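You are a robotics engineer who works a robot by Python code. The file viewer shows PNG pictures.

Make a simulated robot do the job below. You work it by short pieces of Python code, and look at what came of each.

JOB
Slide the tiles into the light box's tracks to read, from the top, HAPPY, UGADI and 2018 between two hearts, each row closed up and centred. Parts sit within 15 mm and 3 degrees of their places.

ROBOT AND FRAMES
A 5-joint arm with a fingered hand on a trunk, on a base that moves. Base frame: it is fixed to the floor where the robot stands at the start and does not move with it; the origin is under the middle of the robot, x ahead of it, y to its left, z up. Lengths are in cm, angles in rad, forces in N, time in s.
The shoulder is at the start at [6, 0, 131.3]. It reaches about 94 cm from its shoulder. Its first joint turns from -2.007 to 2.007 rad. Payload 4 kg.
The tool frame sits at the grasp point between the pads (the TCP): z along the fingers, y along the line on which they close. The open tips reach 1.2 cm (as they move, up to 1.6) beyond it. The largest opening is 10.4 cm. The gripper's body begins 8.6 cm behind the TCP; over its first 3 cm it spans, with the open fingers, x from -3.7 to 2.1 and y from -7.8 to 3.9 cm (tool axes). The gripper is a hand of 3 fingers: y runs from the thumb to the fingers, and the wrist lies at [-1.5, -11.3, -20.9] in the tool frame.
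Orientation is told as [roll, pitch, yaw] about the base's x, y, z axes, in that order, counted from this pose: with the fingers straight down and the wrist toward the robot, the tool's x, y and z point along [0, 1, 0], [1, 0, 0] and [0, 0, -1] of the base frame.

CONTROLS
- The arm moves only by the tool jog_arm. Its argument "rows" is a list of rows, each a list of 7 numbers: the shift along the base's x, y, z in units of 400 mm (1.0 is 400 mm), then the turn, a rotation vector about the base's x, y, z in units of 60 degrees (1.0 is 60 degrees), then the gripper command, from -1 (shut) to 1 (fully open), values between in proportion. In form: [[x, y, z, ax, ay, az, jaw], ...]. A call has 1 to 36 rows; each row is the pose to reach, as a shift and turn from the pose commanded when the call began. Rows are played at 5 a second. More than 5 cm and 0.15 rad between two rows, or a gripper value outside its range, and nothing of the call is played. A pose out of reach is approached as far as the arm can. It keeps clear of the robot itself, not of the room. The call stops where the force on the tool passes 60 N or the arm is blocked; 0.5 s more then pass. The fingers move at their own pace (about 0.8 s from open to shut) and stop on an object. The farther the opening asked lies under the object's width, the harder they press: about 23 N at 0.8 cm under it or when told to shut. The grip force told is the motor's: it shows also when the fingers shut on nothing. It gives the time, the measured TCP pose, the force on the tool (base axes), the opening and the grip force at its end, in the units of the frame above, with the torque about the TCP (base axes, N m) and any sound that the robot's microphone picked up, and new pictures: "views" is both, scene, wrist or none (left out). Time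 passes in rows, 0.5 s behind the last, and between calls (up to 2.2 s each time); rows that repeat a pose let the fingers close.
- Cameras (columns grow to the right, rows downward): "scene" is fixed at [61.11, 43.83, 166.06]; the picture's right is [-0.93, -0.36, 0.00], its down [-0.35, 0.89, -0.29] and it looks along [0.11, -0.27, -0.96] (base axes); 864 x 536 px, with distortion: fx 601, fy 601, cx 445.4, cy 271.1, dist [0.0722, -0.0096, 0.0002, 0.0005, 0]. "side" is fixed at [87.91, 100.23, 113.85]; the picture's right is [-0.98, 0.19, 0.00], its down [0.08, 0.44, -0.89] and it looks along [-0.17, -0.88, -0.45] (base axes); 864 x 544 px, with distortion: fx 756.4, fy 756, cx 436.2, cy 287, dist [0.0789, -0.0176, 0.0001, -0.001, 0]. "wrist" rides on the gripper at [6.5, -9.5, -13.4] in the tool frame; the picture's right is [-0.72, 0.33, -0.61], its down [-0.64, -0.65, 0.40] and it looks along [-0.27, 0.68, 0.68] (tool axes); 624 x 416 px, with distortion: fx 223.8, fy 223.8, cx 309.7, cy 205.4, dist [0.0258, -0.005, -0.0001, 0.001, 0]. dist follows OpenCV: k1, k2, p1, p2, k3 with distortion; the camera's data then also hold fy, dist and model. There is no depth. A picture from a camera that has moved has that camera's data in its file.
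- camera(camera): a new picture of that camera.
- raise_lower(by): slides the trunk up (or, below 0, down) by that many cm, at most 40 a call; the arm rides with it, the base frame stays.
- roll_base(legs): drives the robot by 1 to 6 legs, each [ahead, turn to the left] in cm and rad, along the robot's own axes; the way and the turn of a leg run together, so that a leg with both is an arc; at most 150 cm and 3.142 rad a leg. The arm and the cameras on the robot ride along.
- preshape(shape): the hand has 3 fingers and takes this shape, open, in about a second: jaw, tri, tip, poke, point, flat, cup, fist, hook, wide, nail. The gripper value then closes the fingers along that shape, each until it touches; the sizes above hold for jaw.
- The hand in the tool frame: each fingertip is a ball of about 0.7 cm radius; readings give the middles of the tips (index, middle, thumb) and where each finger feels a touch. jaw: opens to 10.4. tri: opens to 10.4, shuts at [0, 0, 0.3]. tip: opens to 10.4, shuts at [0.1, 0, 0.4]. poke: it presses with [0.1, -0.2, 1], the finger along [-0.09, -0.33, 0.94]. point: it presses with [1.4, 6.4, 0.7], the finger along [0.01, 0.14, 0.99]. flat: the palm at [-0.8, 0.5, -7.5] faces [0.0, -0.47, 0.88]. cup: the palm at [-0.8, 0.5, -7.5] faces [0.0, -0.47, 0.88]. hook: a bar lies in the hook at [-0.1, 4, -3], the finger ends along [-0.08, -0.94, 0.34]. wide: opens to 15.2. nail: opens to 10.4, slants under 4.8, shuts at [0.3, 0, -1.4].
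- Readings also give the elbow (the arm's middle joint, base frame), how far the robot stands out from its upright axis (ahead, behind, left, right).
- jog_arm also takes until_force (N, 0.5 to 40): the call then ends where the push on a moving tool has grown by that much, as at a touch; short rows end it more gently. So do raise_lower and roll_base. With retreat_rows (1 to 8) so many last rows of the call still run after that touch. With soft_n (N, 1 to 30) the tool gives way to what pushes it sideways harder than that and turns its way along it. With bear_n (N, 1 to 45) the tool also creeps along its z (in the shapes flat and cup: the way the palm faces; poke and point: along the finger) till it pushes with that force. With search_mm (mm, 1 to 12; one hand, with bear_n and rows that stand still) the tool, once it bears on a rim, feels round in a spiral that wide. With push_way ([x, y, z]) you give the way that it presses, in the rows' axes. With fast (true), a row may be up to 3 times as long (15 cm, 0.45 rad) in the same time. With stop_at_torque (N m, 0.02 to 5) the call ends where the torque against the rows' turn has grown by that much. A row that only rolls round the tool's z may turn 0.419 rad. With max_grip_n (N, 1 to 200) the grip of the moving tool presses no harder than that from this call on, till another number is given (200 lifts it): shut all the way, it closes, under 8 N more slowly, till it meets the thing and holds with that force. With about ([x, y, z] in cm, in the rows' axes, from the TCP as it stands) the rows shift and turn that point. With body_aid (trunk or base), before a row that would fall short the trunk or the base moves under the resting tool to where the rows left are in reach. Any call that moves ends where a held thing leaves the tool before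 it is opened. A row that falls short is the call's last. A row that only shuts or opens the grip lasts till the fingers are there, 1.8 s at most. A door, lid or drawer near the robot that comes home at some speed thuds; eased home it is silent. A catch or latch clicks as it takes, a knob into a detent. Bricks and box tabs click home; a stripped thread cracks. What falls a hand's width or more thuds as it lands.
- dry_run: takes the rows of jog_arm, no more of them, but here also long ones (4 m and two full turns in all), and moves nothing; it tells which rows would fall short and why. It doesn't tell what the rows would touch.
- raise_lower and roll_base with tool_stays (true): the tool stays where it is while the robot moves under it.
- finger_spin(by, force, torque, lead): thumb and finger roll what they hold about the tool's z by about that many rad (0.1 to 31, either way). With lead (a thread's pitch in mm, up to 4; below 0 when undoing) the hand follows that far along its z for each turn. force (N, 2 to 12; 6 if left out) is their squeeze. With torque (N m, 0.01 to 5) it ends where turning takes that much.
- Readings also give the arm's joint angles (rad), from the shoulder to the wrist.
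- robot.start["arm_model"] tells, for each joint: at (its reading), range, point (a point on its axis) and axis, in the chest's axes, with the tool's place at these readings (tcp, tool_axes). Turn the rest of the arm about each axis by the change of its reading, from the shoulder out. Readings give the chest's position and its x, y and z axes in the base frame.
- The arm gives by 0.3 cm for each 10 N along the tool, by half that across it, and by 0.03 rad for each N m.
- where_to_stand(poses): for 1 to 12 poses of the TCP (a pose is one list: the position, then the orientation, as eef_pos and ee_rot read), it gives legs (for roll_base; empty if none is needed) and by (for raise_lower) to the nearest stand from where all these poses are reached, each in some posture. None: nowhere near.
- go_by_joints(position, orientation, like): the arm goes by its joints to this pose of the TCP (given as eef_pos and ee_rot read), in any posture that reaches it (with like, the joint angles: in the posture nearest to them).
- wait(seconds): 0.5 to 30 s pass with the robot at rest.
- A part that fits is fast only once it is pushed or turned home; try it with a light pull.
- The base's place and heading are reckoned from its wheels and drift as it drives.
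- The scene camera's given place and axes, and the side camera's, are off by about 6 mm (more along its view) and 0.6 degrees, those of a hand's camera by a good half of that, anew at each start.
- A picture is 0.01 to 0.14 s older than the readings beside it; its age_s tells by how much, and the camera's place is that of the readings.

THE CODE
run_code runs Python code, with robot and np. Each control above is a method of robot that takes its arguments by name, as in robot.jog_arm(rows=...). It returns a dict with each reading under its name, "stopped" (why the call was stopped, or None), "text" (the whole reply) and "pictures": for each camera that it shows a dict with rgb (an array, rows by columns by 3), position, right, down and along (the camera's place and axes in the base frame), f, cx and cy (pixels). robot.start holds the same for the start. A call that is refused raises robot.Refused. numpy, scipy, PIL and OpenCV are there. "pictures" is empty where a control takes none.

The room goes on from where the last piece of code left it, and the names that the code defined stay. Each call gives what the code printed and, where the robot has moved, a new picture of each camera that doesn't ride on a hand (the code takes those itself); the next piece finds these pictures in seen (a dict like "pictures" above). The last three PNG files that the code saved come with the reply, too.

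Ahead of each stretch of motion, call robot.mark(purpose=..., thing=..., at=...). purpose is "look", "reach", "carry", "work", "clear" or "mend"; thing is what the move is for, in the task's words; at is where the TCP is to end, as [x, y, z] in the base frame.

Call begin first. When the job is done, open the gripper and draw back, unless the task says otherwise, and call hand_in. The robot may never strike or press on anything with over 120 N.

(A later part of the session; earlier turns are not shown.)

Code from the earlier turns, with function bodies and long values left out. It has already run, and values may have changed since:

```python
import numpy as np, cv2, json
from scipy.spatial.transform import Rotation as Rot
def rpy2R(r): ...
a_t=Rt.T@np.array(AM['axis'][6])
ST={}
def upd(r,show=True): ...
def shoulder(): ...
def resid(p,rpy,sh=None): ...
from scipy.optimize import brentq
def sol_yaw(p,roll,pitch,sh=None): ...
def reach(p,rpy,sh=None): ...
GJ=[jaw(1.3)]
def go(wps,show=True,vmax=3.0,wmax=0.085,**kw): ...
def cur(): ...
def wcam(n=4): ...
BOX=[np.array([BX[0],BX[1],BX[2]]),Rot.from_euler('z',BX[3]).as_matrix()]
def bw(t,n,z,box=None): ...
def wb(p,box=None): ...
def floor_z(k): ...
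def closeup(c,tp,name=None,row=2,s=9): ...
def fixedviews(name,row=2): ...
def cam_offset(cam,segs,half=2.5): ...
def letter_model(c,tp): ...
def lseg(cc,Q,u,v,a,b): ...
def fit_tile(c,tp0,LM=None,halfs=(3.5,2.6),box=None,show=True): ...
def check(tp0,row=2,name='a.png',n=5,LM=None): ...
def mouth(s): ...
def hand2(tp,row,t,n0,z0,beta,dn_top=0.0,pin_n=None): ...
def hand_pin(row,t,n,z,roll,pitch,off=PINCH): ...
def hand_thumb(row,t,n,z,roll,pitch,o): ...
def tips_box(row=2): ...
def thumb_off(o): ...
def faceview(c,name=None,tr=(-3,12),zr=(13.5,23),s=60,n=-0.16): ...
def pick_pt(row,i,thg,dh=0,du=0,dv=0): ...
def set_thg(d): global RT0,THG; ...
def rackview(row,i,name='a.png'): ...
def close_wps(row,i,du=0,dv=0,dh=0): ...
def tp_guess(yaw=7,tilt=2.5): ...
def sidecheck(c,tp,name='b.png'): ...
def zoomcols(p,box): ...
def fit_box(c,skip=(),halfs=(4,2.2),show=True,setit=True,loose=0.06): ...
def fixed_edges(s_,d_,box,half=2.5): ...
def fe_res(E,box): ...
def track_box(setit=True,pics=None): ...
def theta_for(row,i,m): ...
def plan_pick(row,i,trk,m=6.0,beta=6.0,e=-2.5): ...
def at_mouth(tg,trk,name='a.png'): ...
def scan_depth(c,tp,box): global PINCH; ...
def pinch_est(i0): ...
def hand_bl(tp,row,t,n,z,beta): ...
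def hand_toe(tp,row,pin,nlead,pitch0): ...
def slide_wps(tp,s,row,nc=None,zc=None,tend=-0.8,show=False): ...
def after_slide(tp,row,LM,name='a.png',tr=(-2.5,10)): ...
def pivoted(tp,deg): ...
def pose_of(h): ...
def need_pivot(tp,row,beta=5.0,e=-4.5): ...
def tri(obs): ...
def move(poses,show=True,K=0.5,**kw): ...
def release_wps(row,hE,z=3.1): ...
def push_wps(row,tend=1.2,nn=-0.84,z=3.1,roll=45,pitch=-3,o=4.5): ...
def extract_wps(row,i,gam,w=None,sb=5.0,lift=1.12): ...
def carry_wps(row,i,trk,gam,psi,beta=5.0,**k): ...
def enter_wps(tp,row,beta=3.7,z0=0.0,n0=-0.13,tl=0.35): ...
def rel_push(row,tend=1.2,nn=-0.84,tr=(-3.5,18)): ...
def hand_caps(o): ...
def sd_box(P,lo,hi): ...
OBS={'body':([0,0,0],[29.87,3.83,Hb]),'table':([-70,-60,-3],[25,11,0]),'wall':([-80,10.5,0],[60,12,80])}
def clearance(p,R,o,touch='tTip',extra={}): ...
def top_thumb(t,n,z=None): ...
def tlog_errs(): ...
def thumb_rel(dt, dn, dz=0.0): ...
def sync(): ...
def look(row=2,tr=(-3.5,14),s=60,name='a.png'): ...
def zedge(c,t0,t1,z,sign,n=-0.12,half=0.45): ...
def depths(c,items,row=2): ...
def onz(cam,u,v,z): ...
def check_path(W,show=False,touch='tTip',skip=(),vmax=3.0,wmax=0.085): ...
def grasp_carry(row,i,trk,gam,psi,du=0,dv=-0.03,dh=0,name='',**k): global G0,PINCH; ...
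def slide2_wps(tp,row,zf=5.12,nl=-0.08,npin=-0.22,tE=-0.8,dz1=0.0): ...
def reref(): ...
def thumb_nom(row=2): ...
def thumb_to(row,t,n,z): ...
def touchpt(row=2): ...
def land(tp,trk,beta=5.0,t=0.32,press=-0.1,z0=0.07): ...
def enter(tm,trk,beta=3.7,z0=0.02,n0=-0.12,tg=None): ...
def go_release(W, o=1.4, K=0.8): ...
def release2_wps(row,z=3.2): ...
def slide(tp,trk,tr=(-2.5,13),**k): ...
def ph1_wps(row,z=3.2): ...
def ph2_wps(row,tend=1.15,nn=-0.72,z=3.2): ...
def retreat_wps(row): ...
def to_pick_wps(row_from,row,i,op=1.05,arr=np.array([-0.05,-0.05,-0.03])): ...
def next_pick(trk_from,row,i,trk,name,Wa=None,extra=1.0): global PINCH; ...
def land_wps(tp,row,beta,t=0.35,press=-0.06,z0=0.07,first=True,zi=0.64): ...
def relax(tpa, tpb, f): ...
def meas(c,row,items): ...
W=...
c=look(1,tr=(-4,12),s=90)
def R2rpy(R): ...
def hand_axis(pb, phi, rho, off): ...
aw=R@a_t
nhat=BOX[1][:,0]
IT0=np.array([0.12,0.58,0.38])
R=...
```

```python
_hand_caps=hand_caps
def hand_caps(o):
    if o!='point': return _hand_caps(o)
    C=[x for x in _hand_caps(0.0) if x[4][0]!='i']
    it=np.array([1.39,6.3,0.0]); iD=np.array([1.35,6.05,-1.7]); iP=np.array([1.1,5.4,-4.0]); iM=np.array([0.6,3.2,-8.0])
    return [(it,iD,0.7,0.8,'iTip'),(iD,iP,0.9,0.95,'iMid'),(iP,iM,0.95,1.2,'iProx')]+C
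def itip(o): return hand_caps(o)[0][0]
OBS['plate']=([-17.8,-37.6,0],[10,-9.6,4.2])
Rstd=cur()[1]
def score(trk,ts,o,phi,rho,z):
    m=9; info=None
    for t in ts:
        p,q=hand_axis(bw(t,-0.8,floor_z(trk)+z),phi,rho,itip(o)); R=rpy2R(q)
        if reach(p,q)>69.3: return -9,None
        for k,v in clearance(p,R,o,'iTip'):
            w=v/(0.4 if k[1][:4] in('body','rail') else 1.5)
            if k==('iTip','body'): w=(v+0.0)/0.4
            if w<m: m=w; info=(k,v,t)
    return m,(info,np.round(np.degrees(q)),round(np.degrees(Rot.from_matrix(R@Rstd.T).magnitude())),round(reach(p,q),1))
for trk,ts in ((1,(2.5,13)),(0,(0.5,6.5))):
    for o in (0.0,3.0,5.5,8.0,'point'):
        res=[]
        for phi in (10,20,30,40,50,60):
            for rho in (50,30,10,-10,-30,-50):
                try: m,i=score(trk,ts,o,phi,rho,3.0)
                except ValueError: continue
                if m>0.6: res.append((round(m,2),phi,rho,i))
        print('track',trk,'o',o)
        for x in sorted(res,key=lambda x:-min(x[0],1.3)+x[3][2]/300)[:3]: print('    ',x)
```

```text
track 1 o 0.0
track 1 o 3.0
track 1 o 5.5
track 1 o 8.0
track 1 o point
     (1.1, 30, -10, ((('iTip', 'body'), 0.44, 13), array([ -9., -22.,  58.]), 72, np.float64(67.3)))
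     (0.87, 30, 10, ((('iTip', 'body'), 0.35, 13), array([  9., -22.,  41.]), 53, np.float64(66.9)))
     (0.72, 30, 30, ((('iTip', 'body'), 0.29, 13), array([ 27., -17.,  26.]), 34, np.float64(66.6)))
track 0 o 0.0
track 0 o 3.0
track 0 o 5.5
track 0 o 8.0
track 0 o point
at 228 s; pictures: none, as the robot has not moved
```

```python
def score(trk,ts,o,phi,rho,z):
    m=9; info=None
    for t in ts:
        p,q=hand_axis(bw(t,-0.8,floor_z(trk)+z),phi,rho,itip(o)); R=rpy2R(q)
        if reach(p,q)>69.3: return -9,(None,None,0,0)
        for k,v in clearance(p,R,o,'iTip'):
            if k==('iTip','body'): continue
            w=v/(0.4 if k[1][:4] in('body','rail') else 1.5)
            if w<m: m=w; info=(k,v,t)
    return m,(info,np.round(np.degrees(q)),round(np.degrees(Rot.from_matrix(R@Rstd.T).magnitude())),round(reach(p,q),1))
for trk,ts in ((1,(2.5,11)),(0,(0.5,6.0))):
    for o in (0.0,3.0,5.5,8.0,'point'):
        res=[]
        for phi in (10,20,30,40,50,60):
            for rho in (50,30,10,-10,-30,-50,-70):
                try: m,i=score(trk,ts,o,phi,rho,3.0)
                except ValueError: continue
                res.append((round(m,2),phi,rho,i))
        print('track',trk,'o',o)
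        for x in sorted(res,key=lambda x:-min(x[0],1.3)+x[3][2]/300)[:3]: print('    ',x)
```

```text
track 1 o 0.0
     (-0.53, 20, -30, ((('cam', 'idol'), -0.8, 2.5), array([-32., -26.,  77.]), 93, np.float64(68.9)))
     (-1.15, 10, -10, ((('cam', 'idol'), -1.72, 2.5), array([-13., -42.,  61.]), 74, np.float64(67.9)))
     (-1.64, 20, -50, ((('cam', 'idol'), -2.46, 2.5), array([-49., -16.,  91.]), 113, np.float64(68.8)))
track 1 o 3.0
     (-0.12, 20, -10, ((('mMid', 'rail2'), -0.05, 11), array([-11., -32.,  59.]), 73, np.float64(67.6)))
     (-0.41, 10, 10, ((('cam', 'idol'), -0.62, 2.5), array([ 13., -42.,  39.]), 55, np.float64(66.9)))
     (-0.95, 10, 30, ((('iMid', 'rail2'), -0.38, 11), array([ 37., -35.,  20.]), 38, np.float64(66.9)))
track 1 o 5.5
     (0.65, 30, -30, ((('iMid', 'body'), 0.26, 2.5), array([-27., -17.,  75.]), 92, np.float64(68.4)))
     (0.1, 30, -50, ((('cam', 'idol'), 0.15, 11), array([-42.,  -8.,  89.]), 112, np.float64(68.5)))
     (-0.2, 30, -10, ((('iMid', 'body'), -0.08, 2.5), array([ -9., -22.,  58.]), 72, np.float64(68.2)))
track 1 o 8.0
     (0.55, 30, -30, ((('cam', 'idol'), 0.82, 2.5), array([-27., -17.,  74.]), 92, np.float64(67.2)))
     (0.22, 30, -10, ((('iMid', 'body'), 0.09, 2.5), array([ -9., -22.,  58.]), 72, np.float64(67.0)))
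     (0.1, 20, 10, ((('iMid', 'body'), 0.04, 11), array([ 11., -32.,  40.]), 53, np.float64(65.5)))
track 1 o point
     (1.3, 30, 10, ((('iMid', 'body'), 0.52, 11), array([  9., -22.,  40.]), 52, np.float64(65.7)))
     (1.72, 30, -10, ((('iMid', 'body'), 0.69, 11), array([ -9., -22.,  57.]), 72, np.float64(66.0)))
     (1.17, 40, -10, ((('iMid', 'body'), 0.47, 11), array([ -8., -12.,  57.]), 73, np.float64(68.3)))
track 0 o 0.0
     (-2.89, 20, -30, ((('cam', 'idol'), -4.33, 6.0), array([-32., -26.,  75.]), 91, np.float64(67.4)))
     (-2.96, 30, -30, ((('cam', 'idol'), -4.44, 0.5), array([-27., -17.,  73.]), 91, np.float64(68.9)))
     (-3.15, 10, 30, ((('mMid', 'body'), -1.26, 6.0), array([ 37., -35.,  17.]), 37, np.float64(67.0)))
track 0 o 3.0
     (-2.27, 20, 50, ((('wrist', 'idol'), -3.41, 6.0), array([ 49., -16.,   7.]), 17, np.float64(66.1)))
     (-2.49, 10, 50, ((('cam', 'idol'), -3.73, 0.5), array([ 55., -24.,   4.]), 25, np.float64(66.4)))
     (-2.47, 20, 30, ((('wrist', 'idol'), -3.7, 6.0), array([ 32., -26.,  20.]), 33, np.float64(66.1)))
track 0 o 5.5
     (-0.91, 40, -10, ((('cam', 'idol'), -1.37, 0.5), array([ -8., -12.,  55.]), 72, np.float64(68.5)))
     (-1.64, 30, 10, ((('cam', 'idol'), -2.46, 0.5), array([  9., -22.,  38.]), 51, np.float64(66.3)))
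     (-1.91, 30, 30, ((('wrist', 'idol'), -2.86, 6.0), array([ 27., -17.,  22.]), 31, np.float64(66.1)))
track 0 o 8.0
     (-1.11, 40, -10, ((('cam', 'idol'), -1.66, 0.5), array([ -8., -12.,  55.]), 71, np.float64(67.2)))
     (-1.25, 40, 10, ((('tMid', 'plate'), -1.88, 0.5), array([  8., -12.,  39.]), 52, np.float64(67.0)))
     (-1.3, 40, -70, ((('cam', 'idol'), -1.95, 6.0), array([-47.,  10.,  97.]), 131, np.float64(67.9)))
track 0 o point
     (0.57, 50, -10, ((('iMid', 'rail1'), 0.23, 6.0), array([-6., -3., 54.]), 73, np.float64(68.9)))
     (0.02, 50, 50, ((('iMid', 'body'), 0.01, 6.0), array([30.,  8.,  9.]), 22, np.float64(67.4)))
     (0.07, 50, 10, ((('iMid', 'rail1'), 0.03, 6.0), array([ 6., -3., 38.]), 54, np.float64(68.2)))
at 228 s; pictures: none, as the robot has not moved
```

```python
SHAPE=['tip']
def hand_caps(o):
    if o=='point': return None
    C=[x for x in _hand_caps(o) if x[4]!='palm']
    for x in (-1.9,0.6): C.append((np.array([x,2.3,-8.25]),np.array([x,-5.5,-14.0]),1.6,2.8,'palm'))
    if SHAPE[0]=='jaw':
        C=[x for x in C if x[4][0]!='m']
        I=[x for x in C if x[4][0]=='i']; C=[x for x in C if x[4][0]!='i']
        for xx,nm in ((0.6,'i'),(-1.1,'m')): C+=[(np.r_[xx,A[1:]],np.r_[xx,B[1:]],ra,rb,nm+n[1:]) for A,B,ra,rb,n in I]
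    return C
OBS['rack']=([-50,-18,0],[-21.5,2,7.9])
SHAPE[0]='jaw'
for trk,tmax in ((1,7.3),(1,8.5),(0,6.7)):
    res=[]
    for roll in (50,55,60,65,70,75):
        for pitch in (-15,-8,0,8,15):
            for o in (5.5,7,8.5):
                m=9
                for t in (-1,tmax):
                    h=hand_thumb(trk,t,-0.75,3.3,roll,pitch,o); q=sol_yaw(*h[:3])
                    if reach(h[0],q)>69.3: m=-9; break
                    for k,v in clearance(h[0],rpy2R(q),o):
                        if k==('tTip','body'): continue
                        w=v/(0.6 if k[1][:4] in('body','rail') else 1.3)
                        if w<m: m=w; info=(k,v,t)
                res.append((round(m,2),roll,pitch,o,info,round(np.degrees(q[2])),round(reach(h[0],q),1)))
    print(trk,tmax)
    for x in sorted(res,key=lambda x:-x[0])[:5]: print('   ',x)
SHAPE[0]='tip'
```

```text
1 7.3
    (0.92, 70, 15, 8.5, (('iMid', 'wall'), 1.2, 7.3), -12, np.float64(69.1))
    (0.87, 70, 8, 7, (('iProx', 'body'), 0.52, 7.3), -10, np.float64(68.6))
    (0.8, 65, 15, 7, (('mProx', 'body'), 0.48, 7.3), -12, np.float64(69.1))
    (0.77, 65, 8, 7, (('iProx', 'body'), 0.46, 7.3), -9, np.float64(68.9))
    (0.7, 70, 15, 7, (('mProx', 'body'), 0.42, 7.3), -12, np.float64(68.7))
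1 8.5
    (-0.58, 75, 8, 7, (('mProx', 'body'), -0.35, 8.5), -9, np.float64(69.2))
    (-0.63, 70, 8, 7, (('iProx', 'body'), -0.38, 8.5), -9, np.float64(69.3))
    (-0.89, 75, 0, 7, (('wrist', 'idol'), -1.16, 8.5), -8, np.float64(69.2))
    (-0.95, 70, 0, 7, (('iProx', 'body'), -0.57, 8.5), -7, np.float64(69.2))
    (-0.95, 75, 15, 7, (('mProx', 'body'), -0.57, 8.5), -11, np.float64(69.1))
0 6.7
    (-9, 50, -15, 5.5, (('cam', 'idol'), 1.64, -1), 4, np.float64(70.0))
    (-9, 50, -15, 7, (('mMid', 'wall'), 2.05, -1), 3, np.float64(70.4))
    (-9, 50, -15, 8.5, (('mMid', 'wall'), 0.74, -1), 3, np.float64(70.9))
    (-9, 50, -8, 5.5, (('tMid', 'body'), 2.23, -1), 2, np.float64(70.4))
    (-9, 50, -8, 7, (('iMid', 'wall'), 1.85, -1), 1, np.float64(70.9))
at 228 s; pictures: none, as the robot has not moved
```

```python
JP=dict(roll=68,pitch=8,o=7.0,z=3.3)
def jaw_thumb(row,t,n,z=None): return hand_thumb(row,t,n,JP['z'] if z is None else z,JP['roll'],JP['pitch'],JP['o'])
robot.mark(purpose='mend',thing='tiles U, G and A',at=list(map(float,jaw_thumb(1,6.2,-0.7)[0])))
W=[(*hand_thumb(1,-1.9,-0.5,3.2,48,-1,4.5),1),(*hand_thumb(1,-3.0,-1.2,3.3,62,6,4.5),3)]; check_path(W)
r=go(W,K=0.8)
p,R=cur(); SHAPE[0]='jaw'; print(clearance(p,R,10.4))
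r=upd(robot.preshape(shape='jaw')); GJ[0]=1.0; print(r['fingertips'],tips_box(1)); sync()
W=[(*jaw_thumb(1,-1.5,-1.6),2),(*jaw_thumb(1,6.15,-1.35),4)]; check_path(W,True)
```

```text
least clearances [(('tTip', 'body'), (2.02, 0)), (('palm', 'flowers'), (2.54, 0)), (('tMid', 'body'), (2.66, 0)), (('iProx', 'flowers'), (2.71, 0)), (('tTip', 'rail1'), (2.77, 0))]
t 229.2 p [101.69, 31.87, 61.65] rpy [1.08, 0.107, -0.227] F [0.1, 0.6, 0.5] open 4.32 grip 0.0 chestz 82.43 ["joints allow a turn about the tool's z of: [0.0, -0.175]"]
   err [-0.01  0.13 -0.04] [-0.12  0.14  0.12] tips [[0.03, 2.93, 0.29], [-0.92, -0.32, -4.68], [0.07, -3.06, 0.29]] stopped None
[(('iMid', 'wall'), 2.51), (('iTip', 'wall'), 2.52), (('mMid', 'wall'), 3.01), (('mTip', 'wall'), 3.02), (('iProx', 'wall'), 3.76)]
t 230.1 p [101.69, 31.88, 61.65] rpy [1.078, 0.104, -0.228] F [0.6, 0.9, -0.3] open 9.43 grip 0.0 chestz 82.43 []
[[0.6, 5.68, 0.3], [-1.11, 5.36, 0.41], [-0.03, -5.85, 0.24]] [[-6.48  6.81  2.83]
 [-6.91  6.05  1.31]
 [-1.71 -3.68  3.55]]
0 [-4.3  1.7 10.6] [ 65.   7. -14.] reach 62.9 [(('iMid', 'wall'), 2.98), (('iTip', 'wall'), 3.08), (('mMid', 'wall'), 3.48)]
1 [-3.7  2.1 10.5] [ 68.   8. -14.] reach 63.3 [(('tTip', 'body'), 2.56), (('tTip', 'rail1'), 2.99), (('tTip', 'rail2'), 3.01)]
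2 [-2.1  2.2 10.5] [ 68.   8. -13.] reach 64.2 [(('tTip', 'body'), 1.77), (('tMid', 'body'), 2.42), (('tTip', 'rail2'), 2.66)]
3 [ 0.6  2.4 10.5] [ 68.   8. -12.] reach 65.6 [(('tTip', 'body'), 1.62), (('mTip', 'body'), 1.88), (('tMid', 'body'), 2.05)]
4 [ 3.1  2.4 10.5] [ 68.   8. -10.] reach 67.0 [(('mMid', 'body'), 1.5), (('tTip', 'body'), 1.56), (('mTip', 'body'), 1.69)]
5 [ 4.2  2.5 10.5] [ 68.   8. -10.] reach 67.6 [(('iProx', 'body'), 0.98), (('mProx', 'body'), 1.05), (('mMid', 'body'), 1.16)]
least clearances [(('iProx', 'body'), (0.98, 5)), (('mProx', 'body'), (1.05, 5)), (('mMid', 'body'), (1.16, 5)), (('iMid', 'body'), (1.44, 5)), (('tTip', 'body'), (1.54, 5))]
at 230 s; pictures: scene, side
```

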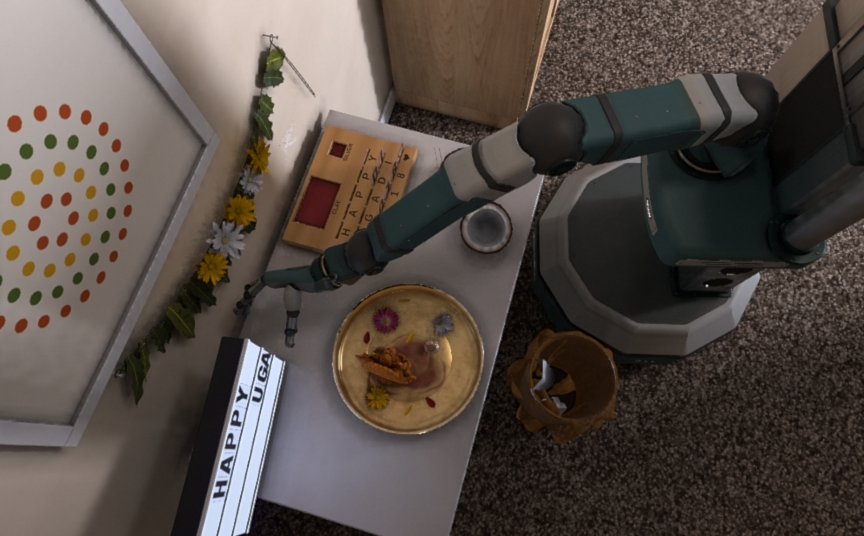

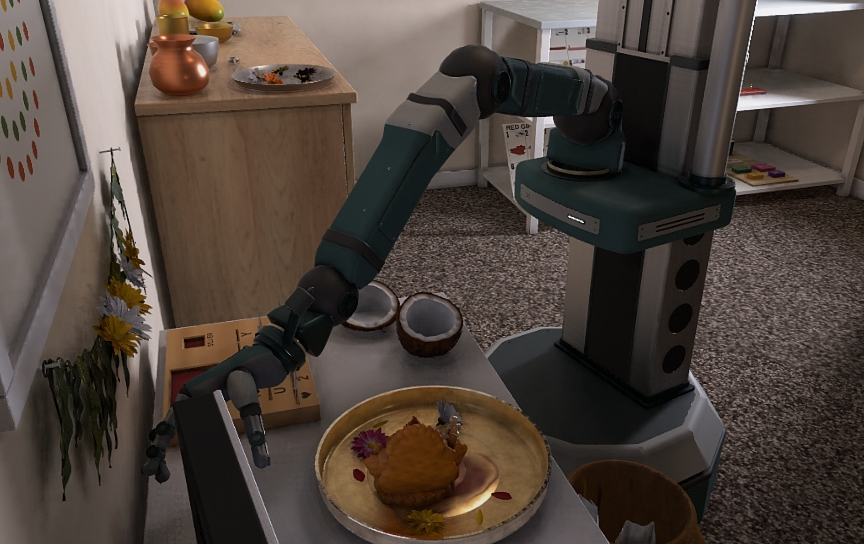

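```python
import types
names=[k for k,v in globals().items() if isinstance(v,types.FunctionType)]
print(names)
print(SHAPE,GJ,JP)
look(1)
```

```text
['crop', 'grab', 'ray', 'proj', 'onz', 'tri', 'cropg', 'cp', 'least_squares', 'fk_chest', 'rpy2R', 'R2rpy', 'ortho', 'shift', 'upd', 'cur', 'chest', 'shoulder', 'resid', 'brentq', 'sol_roll', 'sol_yaw', 'reach', 'jaw', 'rows_for', 'seg', 'bn', 'bt', 'B2W', 'W2B', 'move', 'map_coordinates', 'lin', 'gray', 'prof', 'find_line', 'plane', 'rect', 'ticks', 'enh', 'path', 'go', 'R2W', 'W2R', 'fkw', 'camtool', 'pose_est', 'mkcam', 'rect2px', 'boxlines', 'rays', 'lineres', 'BAres', 'endview', 'ru', 'rv', 'tcp_for_ball', 'pick_pt', 'wcam', 'match_rect', 'fixcam', 'unpack', 'fcam', 'tile_frame', 'tile_corners', 'r_', 'chan', 'sample_edge', 'fit_tile', 'overlay', 'tilesegs', 'bw', 'wb', 'floor_z', 'boxsegs', 'fit_box', 'tile_state', 'hand_for', 'box_edges', 'rs', 'closeup', 'fixedviews', 'cam_offset', 'check', 'letter_model', 'lseg', 'mouth', 'hand2', 'hand_pin', 'thumb_off', 'hand_thumb', 'tips_box', 'push_wps', 'faceview', 'set_thg', 'retreat_wps', 'to_pick_wps', 'rackview', 'close_wps', 'tp_guess', 'carry_wps', 'sidecheck', 'land_wps', 'slide_wps', 'zoomcols', 'release_wps', 'fixed_edges', 'fe_res', 'track_box', 'theta_for', 'plan_pick', 'extract_wps', 'at_mouth', 'scan_depth', 'pinch_est', 'hand_bl', 'hand_toe', 'after_slide', 'pivoted', 'pose_of', 'need_pivot', 'f', 'enter_wps', 'slide2_wps', 'rel_push', 'hand_caps', 'sd_box', 'clearance', 'top_thumb', 'tlog_errs', 'thumb_rel', 'sync', 'look', 'zedge', 'depths', 'check_path', 'grasp_carry', 'reref', 'thumb_to', 'thumb_nom', 'touchpt', 'land', 'enter', 'go_release', 'release2_wps', 'slide', 'ph1_wps', 'ph2_wps', 'next_pick', 'relax', 'meas', 'hand_axis', '_hand_caps', 'itip', 'score',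 'jaw_thumb']
['jaw'] [1.0] {'roll': 68, 'pitch': 8, 'o': 7.0, 'z': 3.3}
box: dn -0.01 dt 0.02 dz -0.12 rot [ 0.03 -0.3  -0.02] bad: {}
[[-6.6   6.83  2.93]
 [-7.02  6.07  1.42]
 [-1.83 -3.67  3.66]]
at 232 s; pictures: a.png
```

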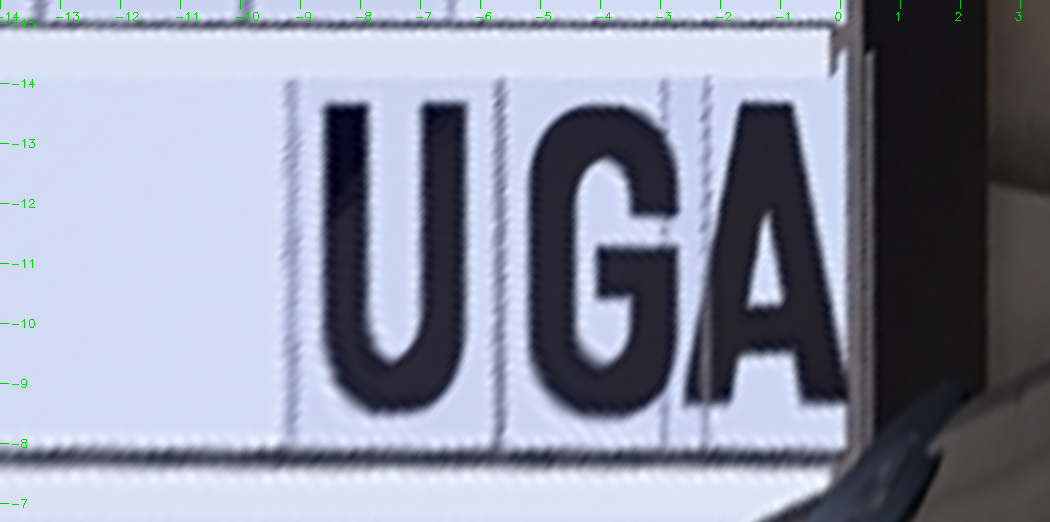

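```python
W=[(*jaw_thumb(1,-1.5,-1.6),2),(*jaw_thumb(1,6.15,-1.35),4)]
check_path(W)
robot.mark(purpose='mend',thing='tile U',at=list(map(float,W[-1][0])))
r=go(W,K=1.0,until_force=5)
print(r['text'])
c=look(1); print(thumb_nom(1))
```

```text
least clearances [(('iProx', 'body'), (0.98, 5)), (('mProx', 'body'), (1.06, 5)), (('mMid', 'body'), (1.17, 5)), (('iMid', 'body'), (1.45, 5)), (('tTip', 'body'), (1.54, 5))]
t 236.9 p [100.67, 40.51, 61.34] rpy [1.181, 0.146, -0.17] F [0.4, -0.1, 0.2] open 7.0 grip 0.1 chestz 82.43 ["joints allow a turn about the tool's z of: [0.0, -0.175]"]
   err [-0.05 -0.15  0.03] [-0.27  0.37  0.01] tips [[0.59, 4.2, 0.44], [-1.02, 4.13, 0.43], [-0.03, -4.24, 0.37]] stopped None
time: 236.9
eef_pos: [100.67, 40.51, 61.34]
ee_rot: [1.181, 0.146, -0.17]
force: [0.4, -0.1, 0.2]
torque: [-0.01, 0.01, 0.02]
opening: 7.0
finger_force: 0.1
shape: jaw
fingertips: [[0.59, 4.2, 0.44], [-1.02, 4.13, 0.43], [-0.03, -4.24, 0.37]]
joint angles: [-0.435, 1.393, 0.0, 0.73, 0.0, -0.155, 1.45]
elbow: [63.79, 0.45, 84.5]
joints allow a turn about the tool's z of: [0.0, -0.175]
trunk travel left (down, up): [-33.6, 65.4]
robot x, y, heading: [33.27, -24.75, 0.323]
stands out: [89.7, 28.6, 44.2, 32.6]
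chest position: [33.28, -24.82, 82.43]
chest axes: [[0.9479, 0.3187, -0.0001], [-0.3187, 0.9479, -0.0002], [0.0, 0.0002, 1.0]]
box: dn 0.00 dt -0.02 dz -0.06 rot [-0.01 -0.3  -0.07] bad: {'back': -0.71}
[[ 3.07  6.51  2.48]
 [ 2.61  6.    1.02]
 [ 6.07 -1.37  3.2 ]]
[ 6.06 -1.45  3.29]
at 237 s; pictures: scene, side, a.png
```

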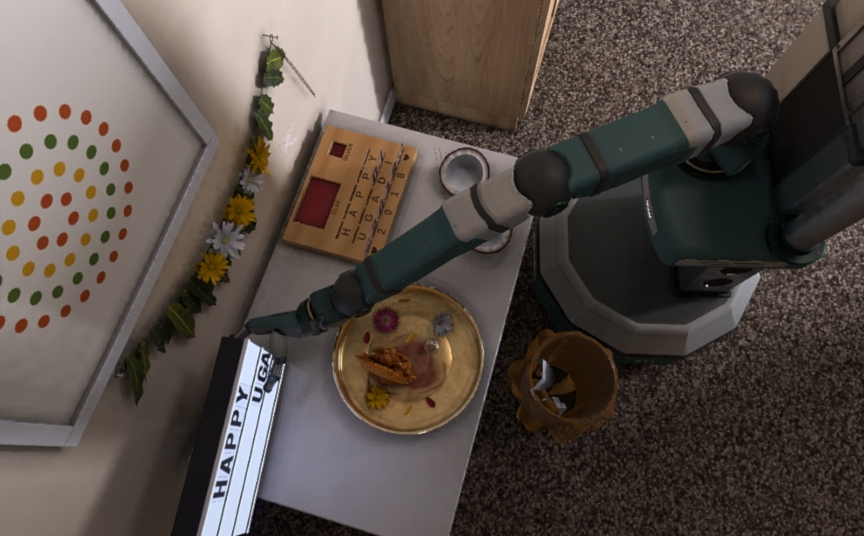

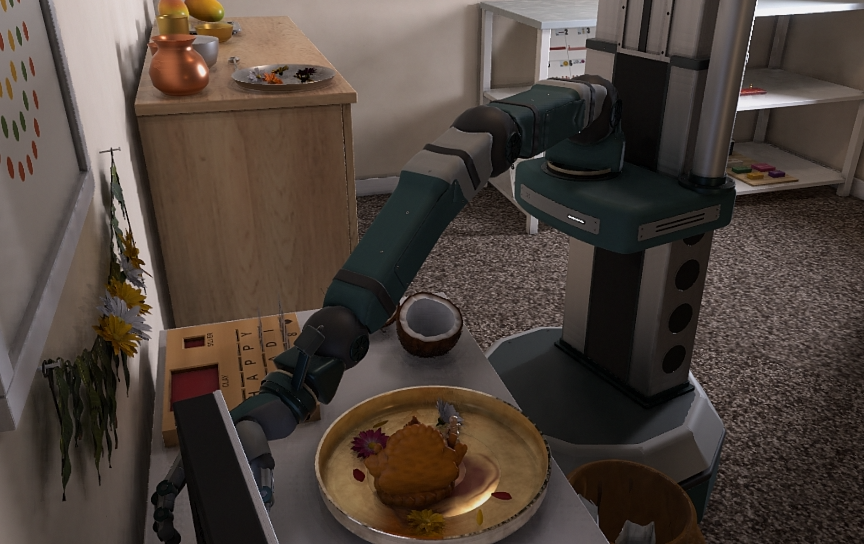

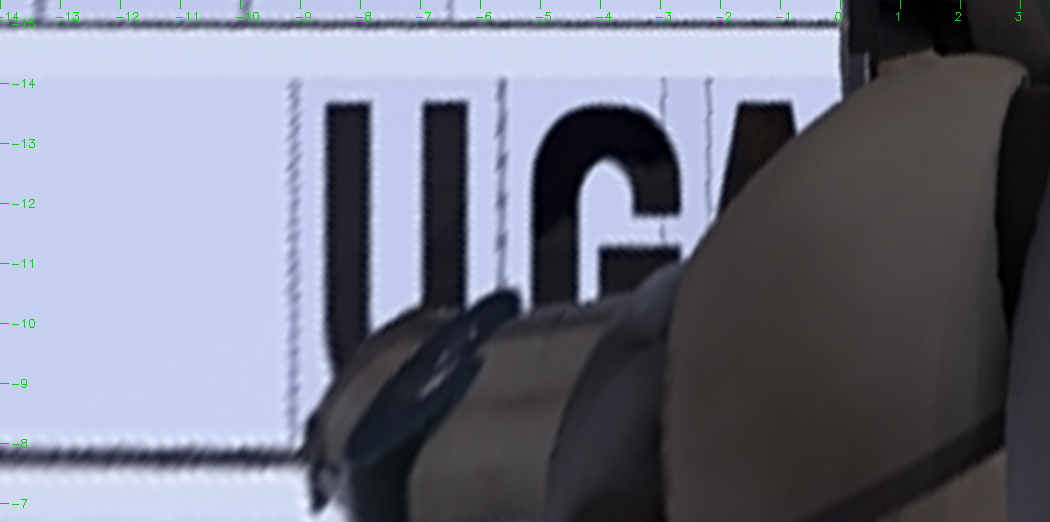

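```python
r=go([(*thumb_rel(0.15,0.45,0.05),1),(*thumb_rel(0.17,0.74,0.05),2)],K=1.0,until_force=3)
print(r['force'],touchpt(1))
c=look(1); print(thumb_nom(1))
meas(c,1,[('U',(7.95,8.4),13.65,(7.2,7.7),8.5)])
```

```text
t 238.0 p [101.23, 40.73, 61.38] rpy [1.181, 0.144, -0.172] F [-0.2, 0.0, -0.7] open 7.0 grip 0.1 chestz 82.43 ['touch: [-, -, [0.23, -3.64, 0.52]]', "joints allow a turn about the tool's z of: [0.0, -0.175]"]
   err [-0.1  -0.05  0.04] [ 0.01 -0.12  0.13] tips [[0.59, 4.2, 0.44], [-1.02, 4.13, 0.43], [0.03, -4.4, 0.34]] stopped None
[-0.2, 0.0, -0.7] [array([ 6.18, -0.08,  3.38])]
box: dn -0.09 dt -0.03 dz -0.05 rot [ 0.02 -0.42 -0.08] bad: {'d1': -0.41, 'back': -0.46}
[[ 3.2   7.21  2.54]
 [ 2.74  6.7   1.09]
 [ 6.27 -0.8   3.36]]
[ 6.2  -0.74  3.36]
{'U': (13.82, 8.456, 11.138)} slope 1.38
at 238 s; pictures: scene, side, a.png
```

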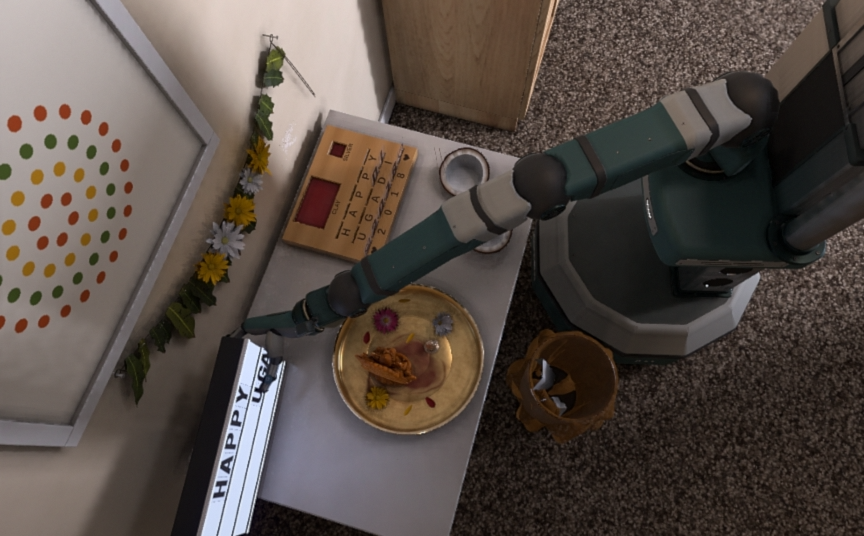

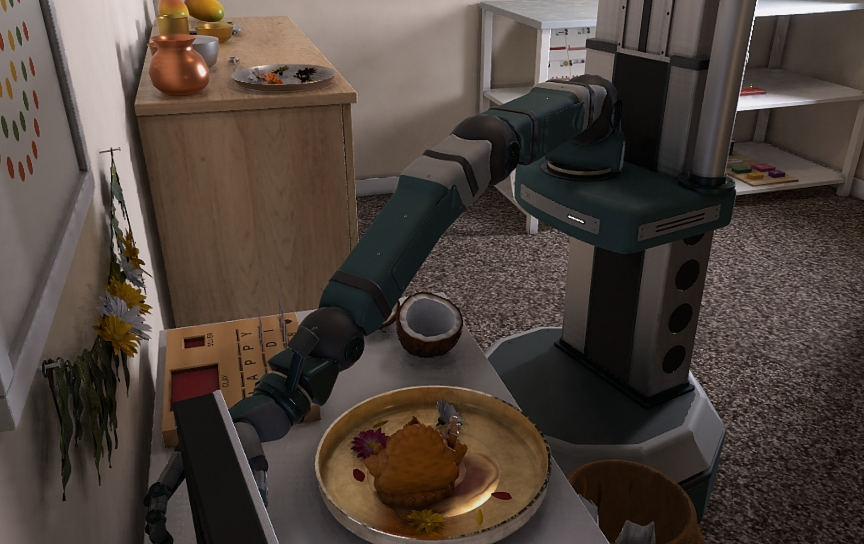

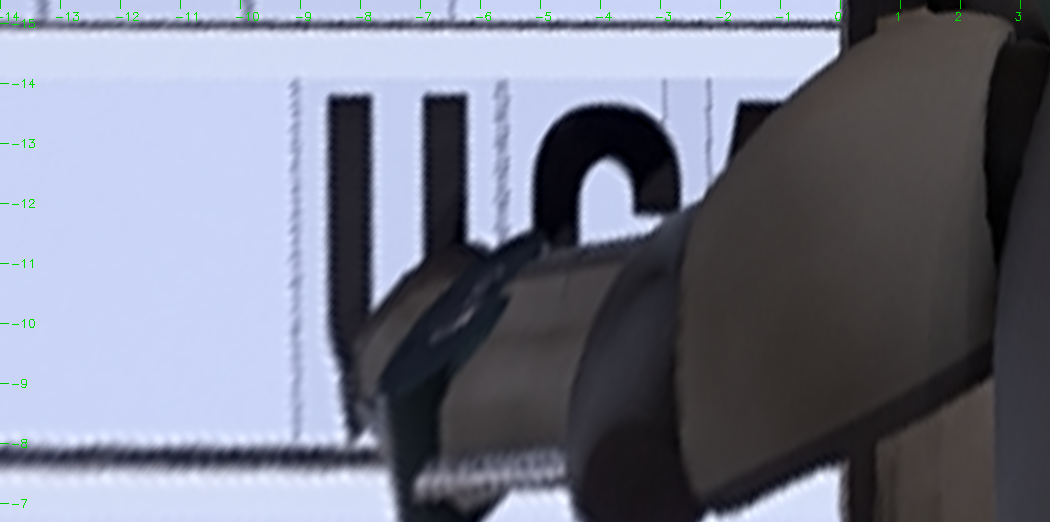

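```python
W=[(*thumb_rel(1.0,0.04,0.0),2)]
check_path(W)
r=go(W,K=1.0,until_force=4)
print(r['force'],touchpt(1))
c=look(1); print(thumb_nom(1))
```

```text
least clearances [(('iProx', 'body'), (0.61, 1)), (('mProx', 'body'), (0.7, 1)), (('tProx', 'rail2'), (0.83, 1)), (('tTip', 'body'), (0.88, 1)), (('palm', 'body'), (1.02, 1))]
t 238.9 p [101.01, 41.85, 61.28] rpy [1.182, 0.144, -0.161] F [-0.5, -0.1, -0.7] open 6.89 grip 0.1 chestz 82.43 ['touch: [-, -, [0.26, -3.68, 0.48]]', "joints allow a turn about the tool's z of: [0.0, -0.175]"]
   err [-0.01  0.04 -0.08] [ 0.02 -0.01  0.1 ] tips [[0.59, 4.2, 0.44], [-1.02, 4.13, 0.43], [-0.02, -4.29, 0.33]] stopped None
[-0.5, -0.1, -0.7] [array([7.23, 0.  , 3.33])]
box: dn 0.03 dt 0.01 dz -0.09 rot [ 0.02 -0.37  0.14] bad: {}
[[ 4.26  7.18  2.51]
 [ 3.79  6.68  1.05]
 [ 7.2  -0.77  3.26]]
[ 7.2  -0.79  3.32]
at 239 s; pictures: scene, side, a.png
```

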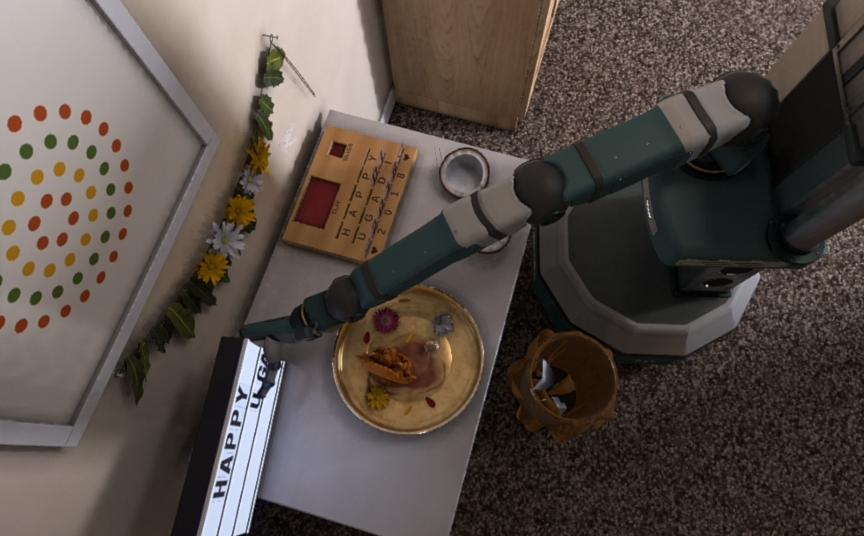

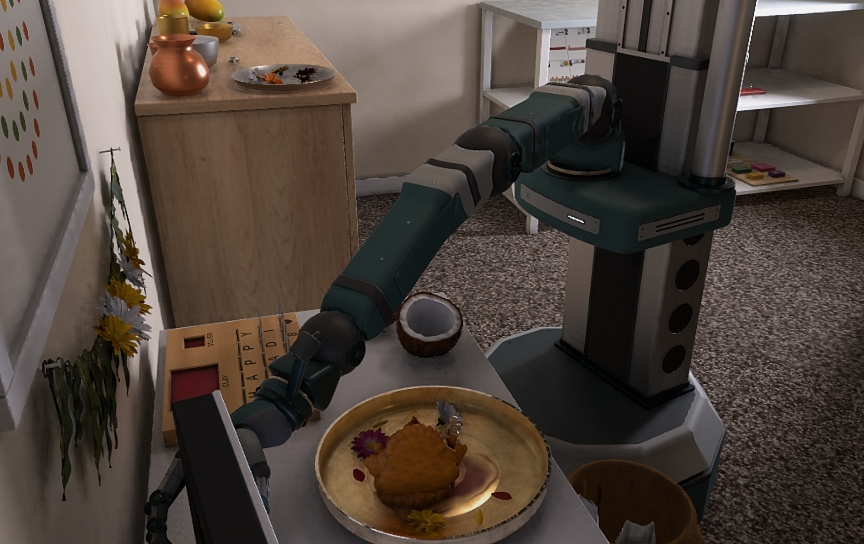

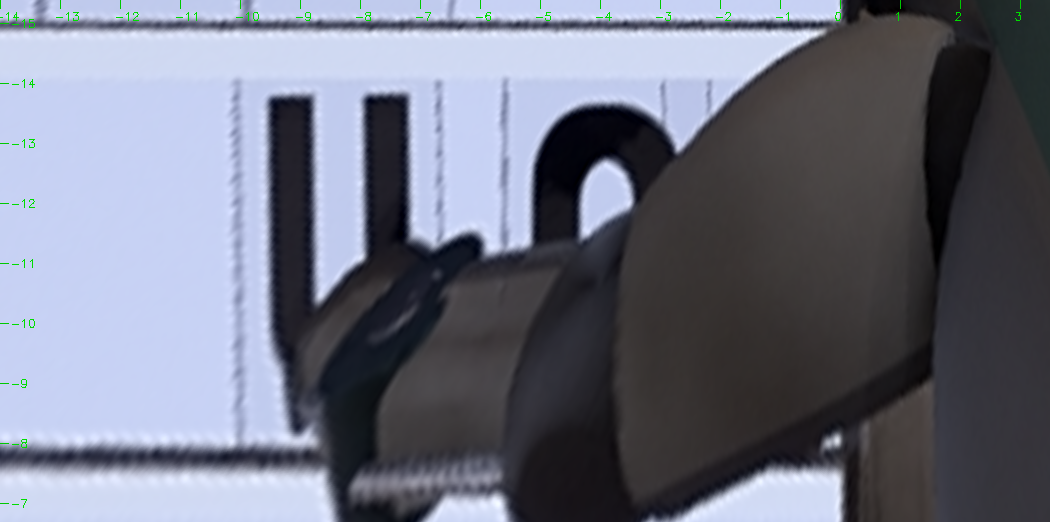

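```python
W=[(*thumb_rel(-0.05,-0.55,0.0),1),(*thumb_rel(-2.75,-0.55,0.05),2),(*thumb_rel(-2.7,-0.02,0.05),2)]
check_path(W)
robot.mark(purpose='mend',thing='tile G',at=list(map(float,W[-1][0])))
r=go(W,K=1.0,until_force=4)
print(r['force'],touchpt(1))
c=look(1); print(thumb_nom(1))
```

```text
least clearances [(('iProx', 'body'), (0.22, 0)), (('mProx', 'body'), (0.32, 0)), (('mMid', 'body'), (0.99, 0)), (('tTip', 'body'), (1.01, 4)), (('palm', 'body'), (1.07, 0))]
t 241.3 p [101.57, 39.02, 61.45] rpy [1.182, 0.143, -0.188] F [-1.3, 0.6, 0.5] open 6.93 grip 0.0 chestz 82.43 ['touch: [-, -, [0.23, -3.65, 0.43]]', "joints allow a turn about the tool's z of: [0.0, -0.175]"]
   err [-0.02 -0.05  0.05] [-0.01 -0.03  0.08] tips [[0.59, 4.2, 0.44], [-1.02, 4.13, 0.43], [0.0, -4.42, 0.3]] stopped None
[-1.3, 0.6, 0.5] [array([ 4.35, -0.14,  3.46])]
box: dn -0.02 dt -0.04 dz -0.08 rot [ 0.03 -0.34  0.18] bad: {}
[[ 1.33  7.11  2.61]
 [ 0.88  6.59  1.15]
 [ 4.53 -0.88  3.4 ]]
[ 4.5  -0.78  3.41]
at 241 s; pictures: scene, side, a.png
```

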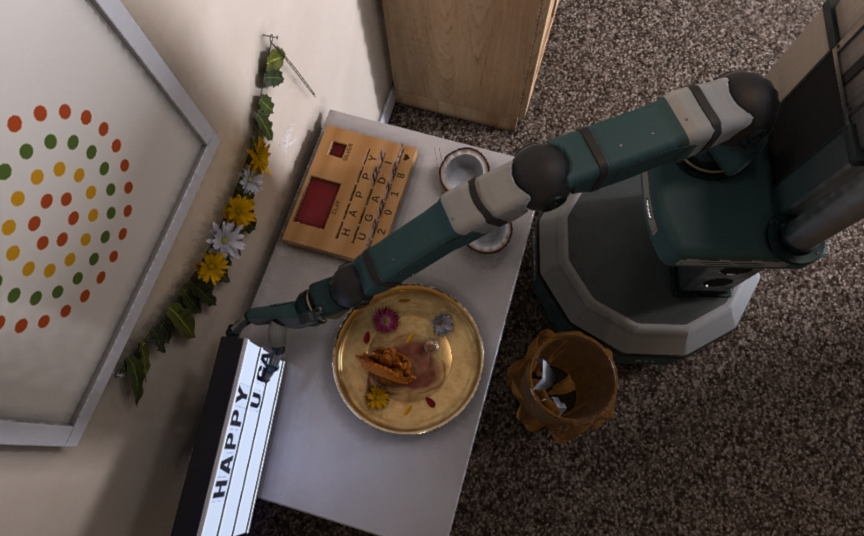

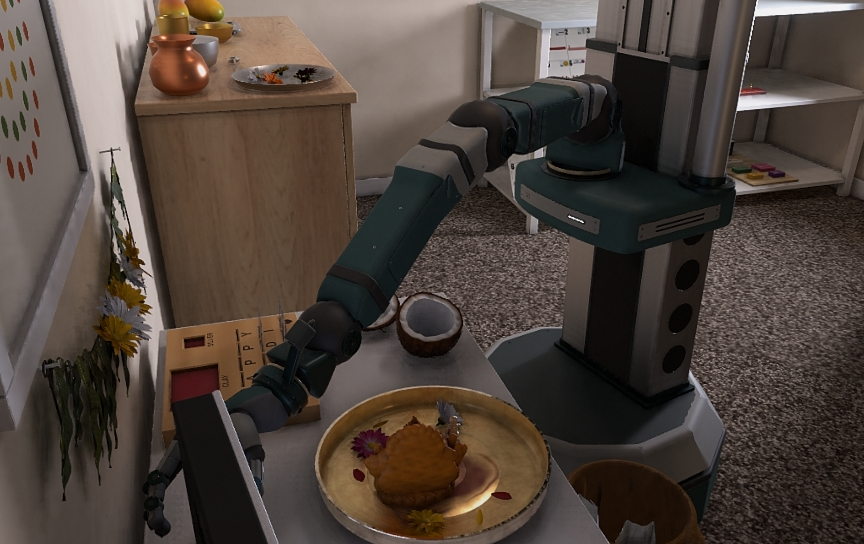

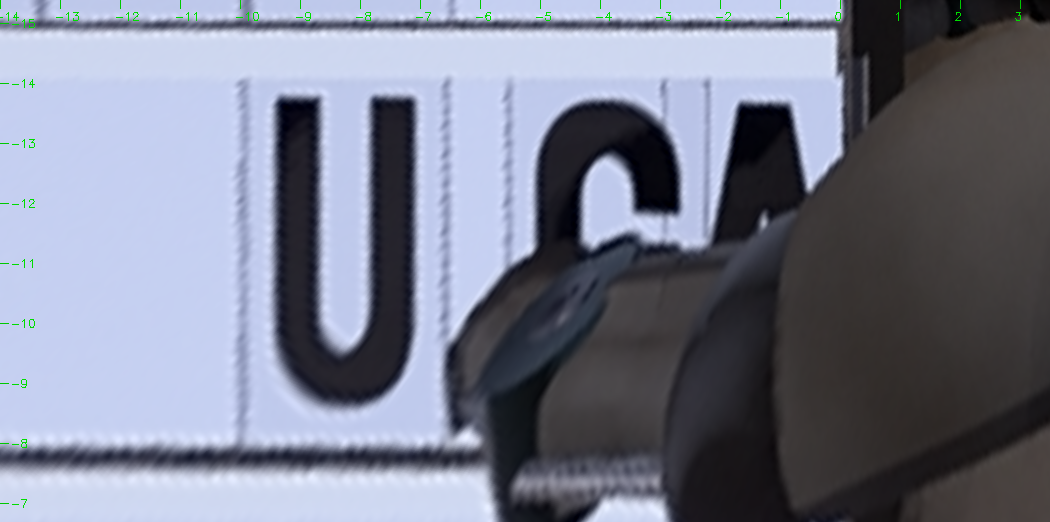

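```python
W=[(*thumb_rel(1.05,0.03,-0.03),3)]
r=go(W,K=1.0,until_force=4)
print(r['force'],touchpt(1))
c=look(1); print(thumb_nom(1))
```

```text
t 242.4 p [101.56, 40.12, 61.45] rpy [1.184, 0.145, -0.179] F [-1.0, -0.7, 0.5] open 6.81 grip 0.0 chestz 82.43 ['touch: [-, -, [0.23, -3.59, 0.44]]', "joints allow a turn about the tool's z of: [0.0, -0.175]"]
   err [0.13 0.05 0.04] [0.11 0.11 0.03] tips [[0.59, 4.2, 0.44], [-1.02, 4.13, 0.43], [0.07, -4.34, 0.27]] stopped None
[-1.0, -0.7, 0.5] [array([5.46, 0.15, 3.46])]
box: dn 0.20 dt -0.05 dz -0.04 rot [ 0.   -0.4   0.53] bad: {'back': -0.48}
[[ 2.44  7.1   2.58]
 [ 2.    6.57  1.12]
 [ 5.58 -0.82  3.46]]
[ 5.59 -0.8   3.41]
at 242 s; pictures: scene, side, a.png
```

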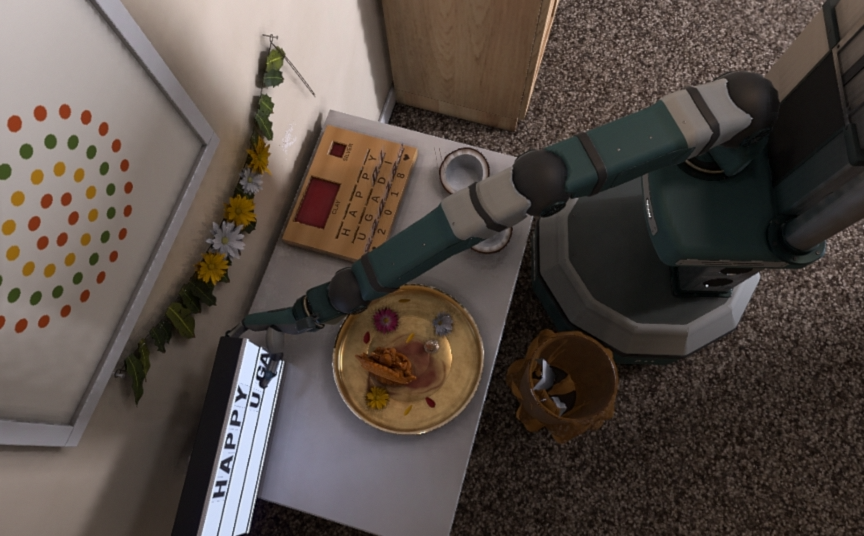

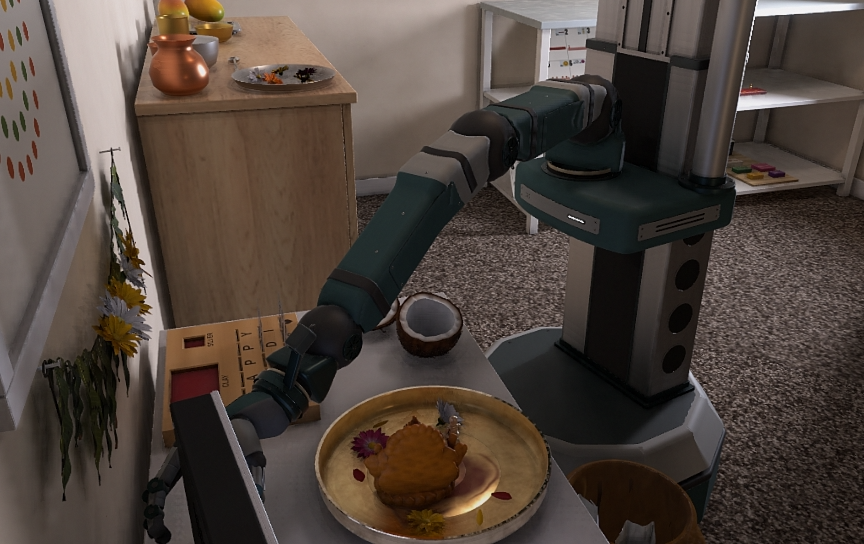

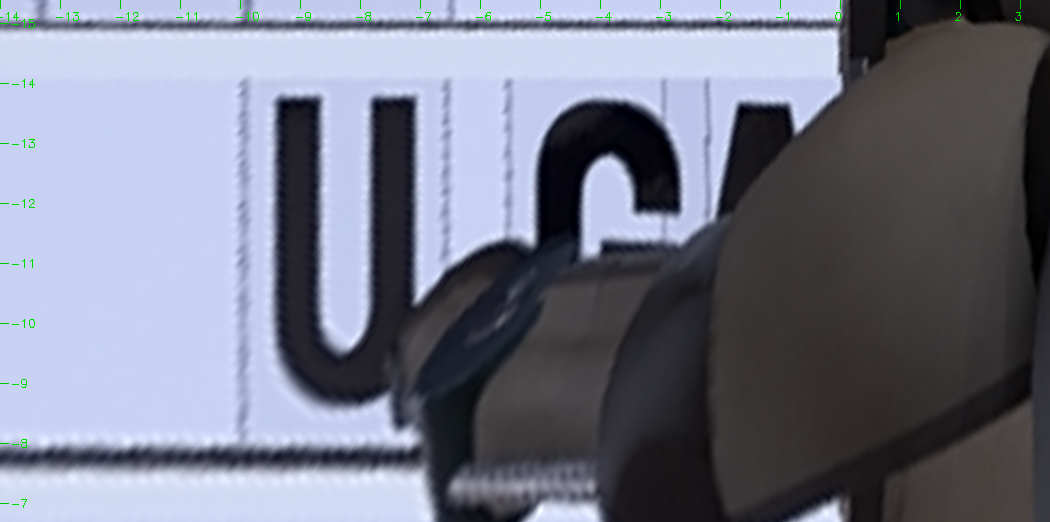

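```python
reref(); c=wcam(4); fit_box(c); tn=thumb_nom(1); print(tn)
W=[(*thumb_to(1,tn[0]-0.1,-1.35,3.35),1),(*thumb_to(1,2.7,-1.35,3.3),2),(*thumb_to(1,2.75,-0.87,3.3),2)]
check_path(W)
r=go(W,K=1.0,until_force=4)
print(r['force'],touchpt(1))
c=look(1); print(thumb_nom(1))
```

```text
box: dn -0.07 dt 0.01 dz -0.07 rot [ 0.01 -0.33  0.03] bad: {'back': -0.51}
[ 5.58 -0.83  3.43]
least clearances [(('tTip', 'body'), (1.08, 4)), (('mMid', 'body'), (1.33, 0)), (('iProx', 'body'), (1.5, 0)), (('mTip', 'body'), (1.52, 1)), (('tMid', 'body'), (1.52, 4))]
t 243.8 p [101.42, 38.47, 61.28] rpy [1.184, 0.145, -0.194] F [0.2, 0.1, -0.8] open 6.88 grip 0.1 chestz 82.43 ["out of reach, approached as far as the arm can: row 3 (row 3: the arm can't take that pose from this posture; short by 1.1 cm and 0.052 rad)", "joints allow a turn about the tool's z of: [0.349, 0.0]"]
   err [-0.72  1.2  -0.03] [-0.02  0.02  0.95] tips [[0.59, 4.2, 0.44], [-1.02, 4.13, 0.43], [0.07, -4.34, 0.27]] stopped None
[0.2, 0.1, -0.8] None
box: dn -0.02 dt 0.01 dz -0.06 rot [ 0.07 -0.3  -0.05] bad: {}
[[ 0.76  6.49  2.44]
 [ 0.31  5.97  0.98]
 [ 4.   -1.38  3.3 ]]
[ 4.01 -1.36  3.25]
at 244 s; pictures: scene, side, a.png
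```

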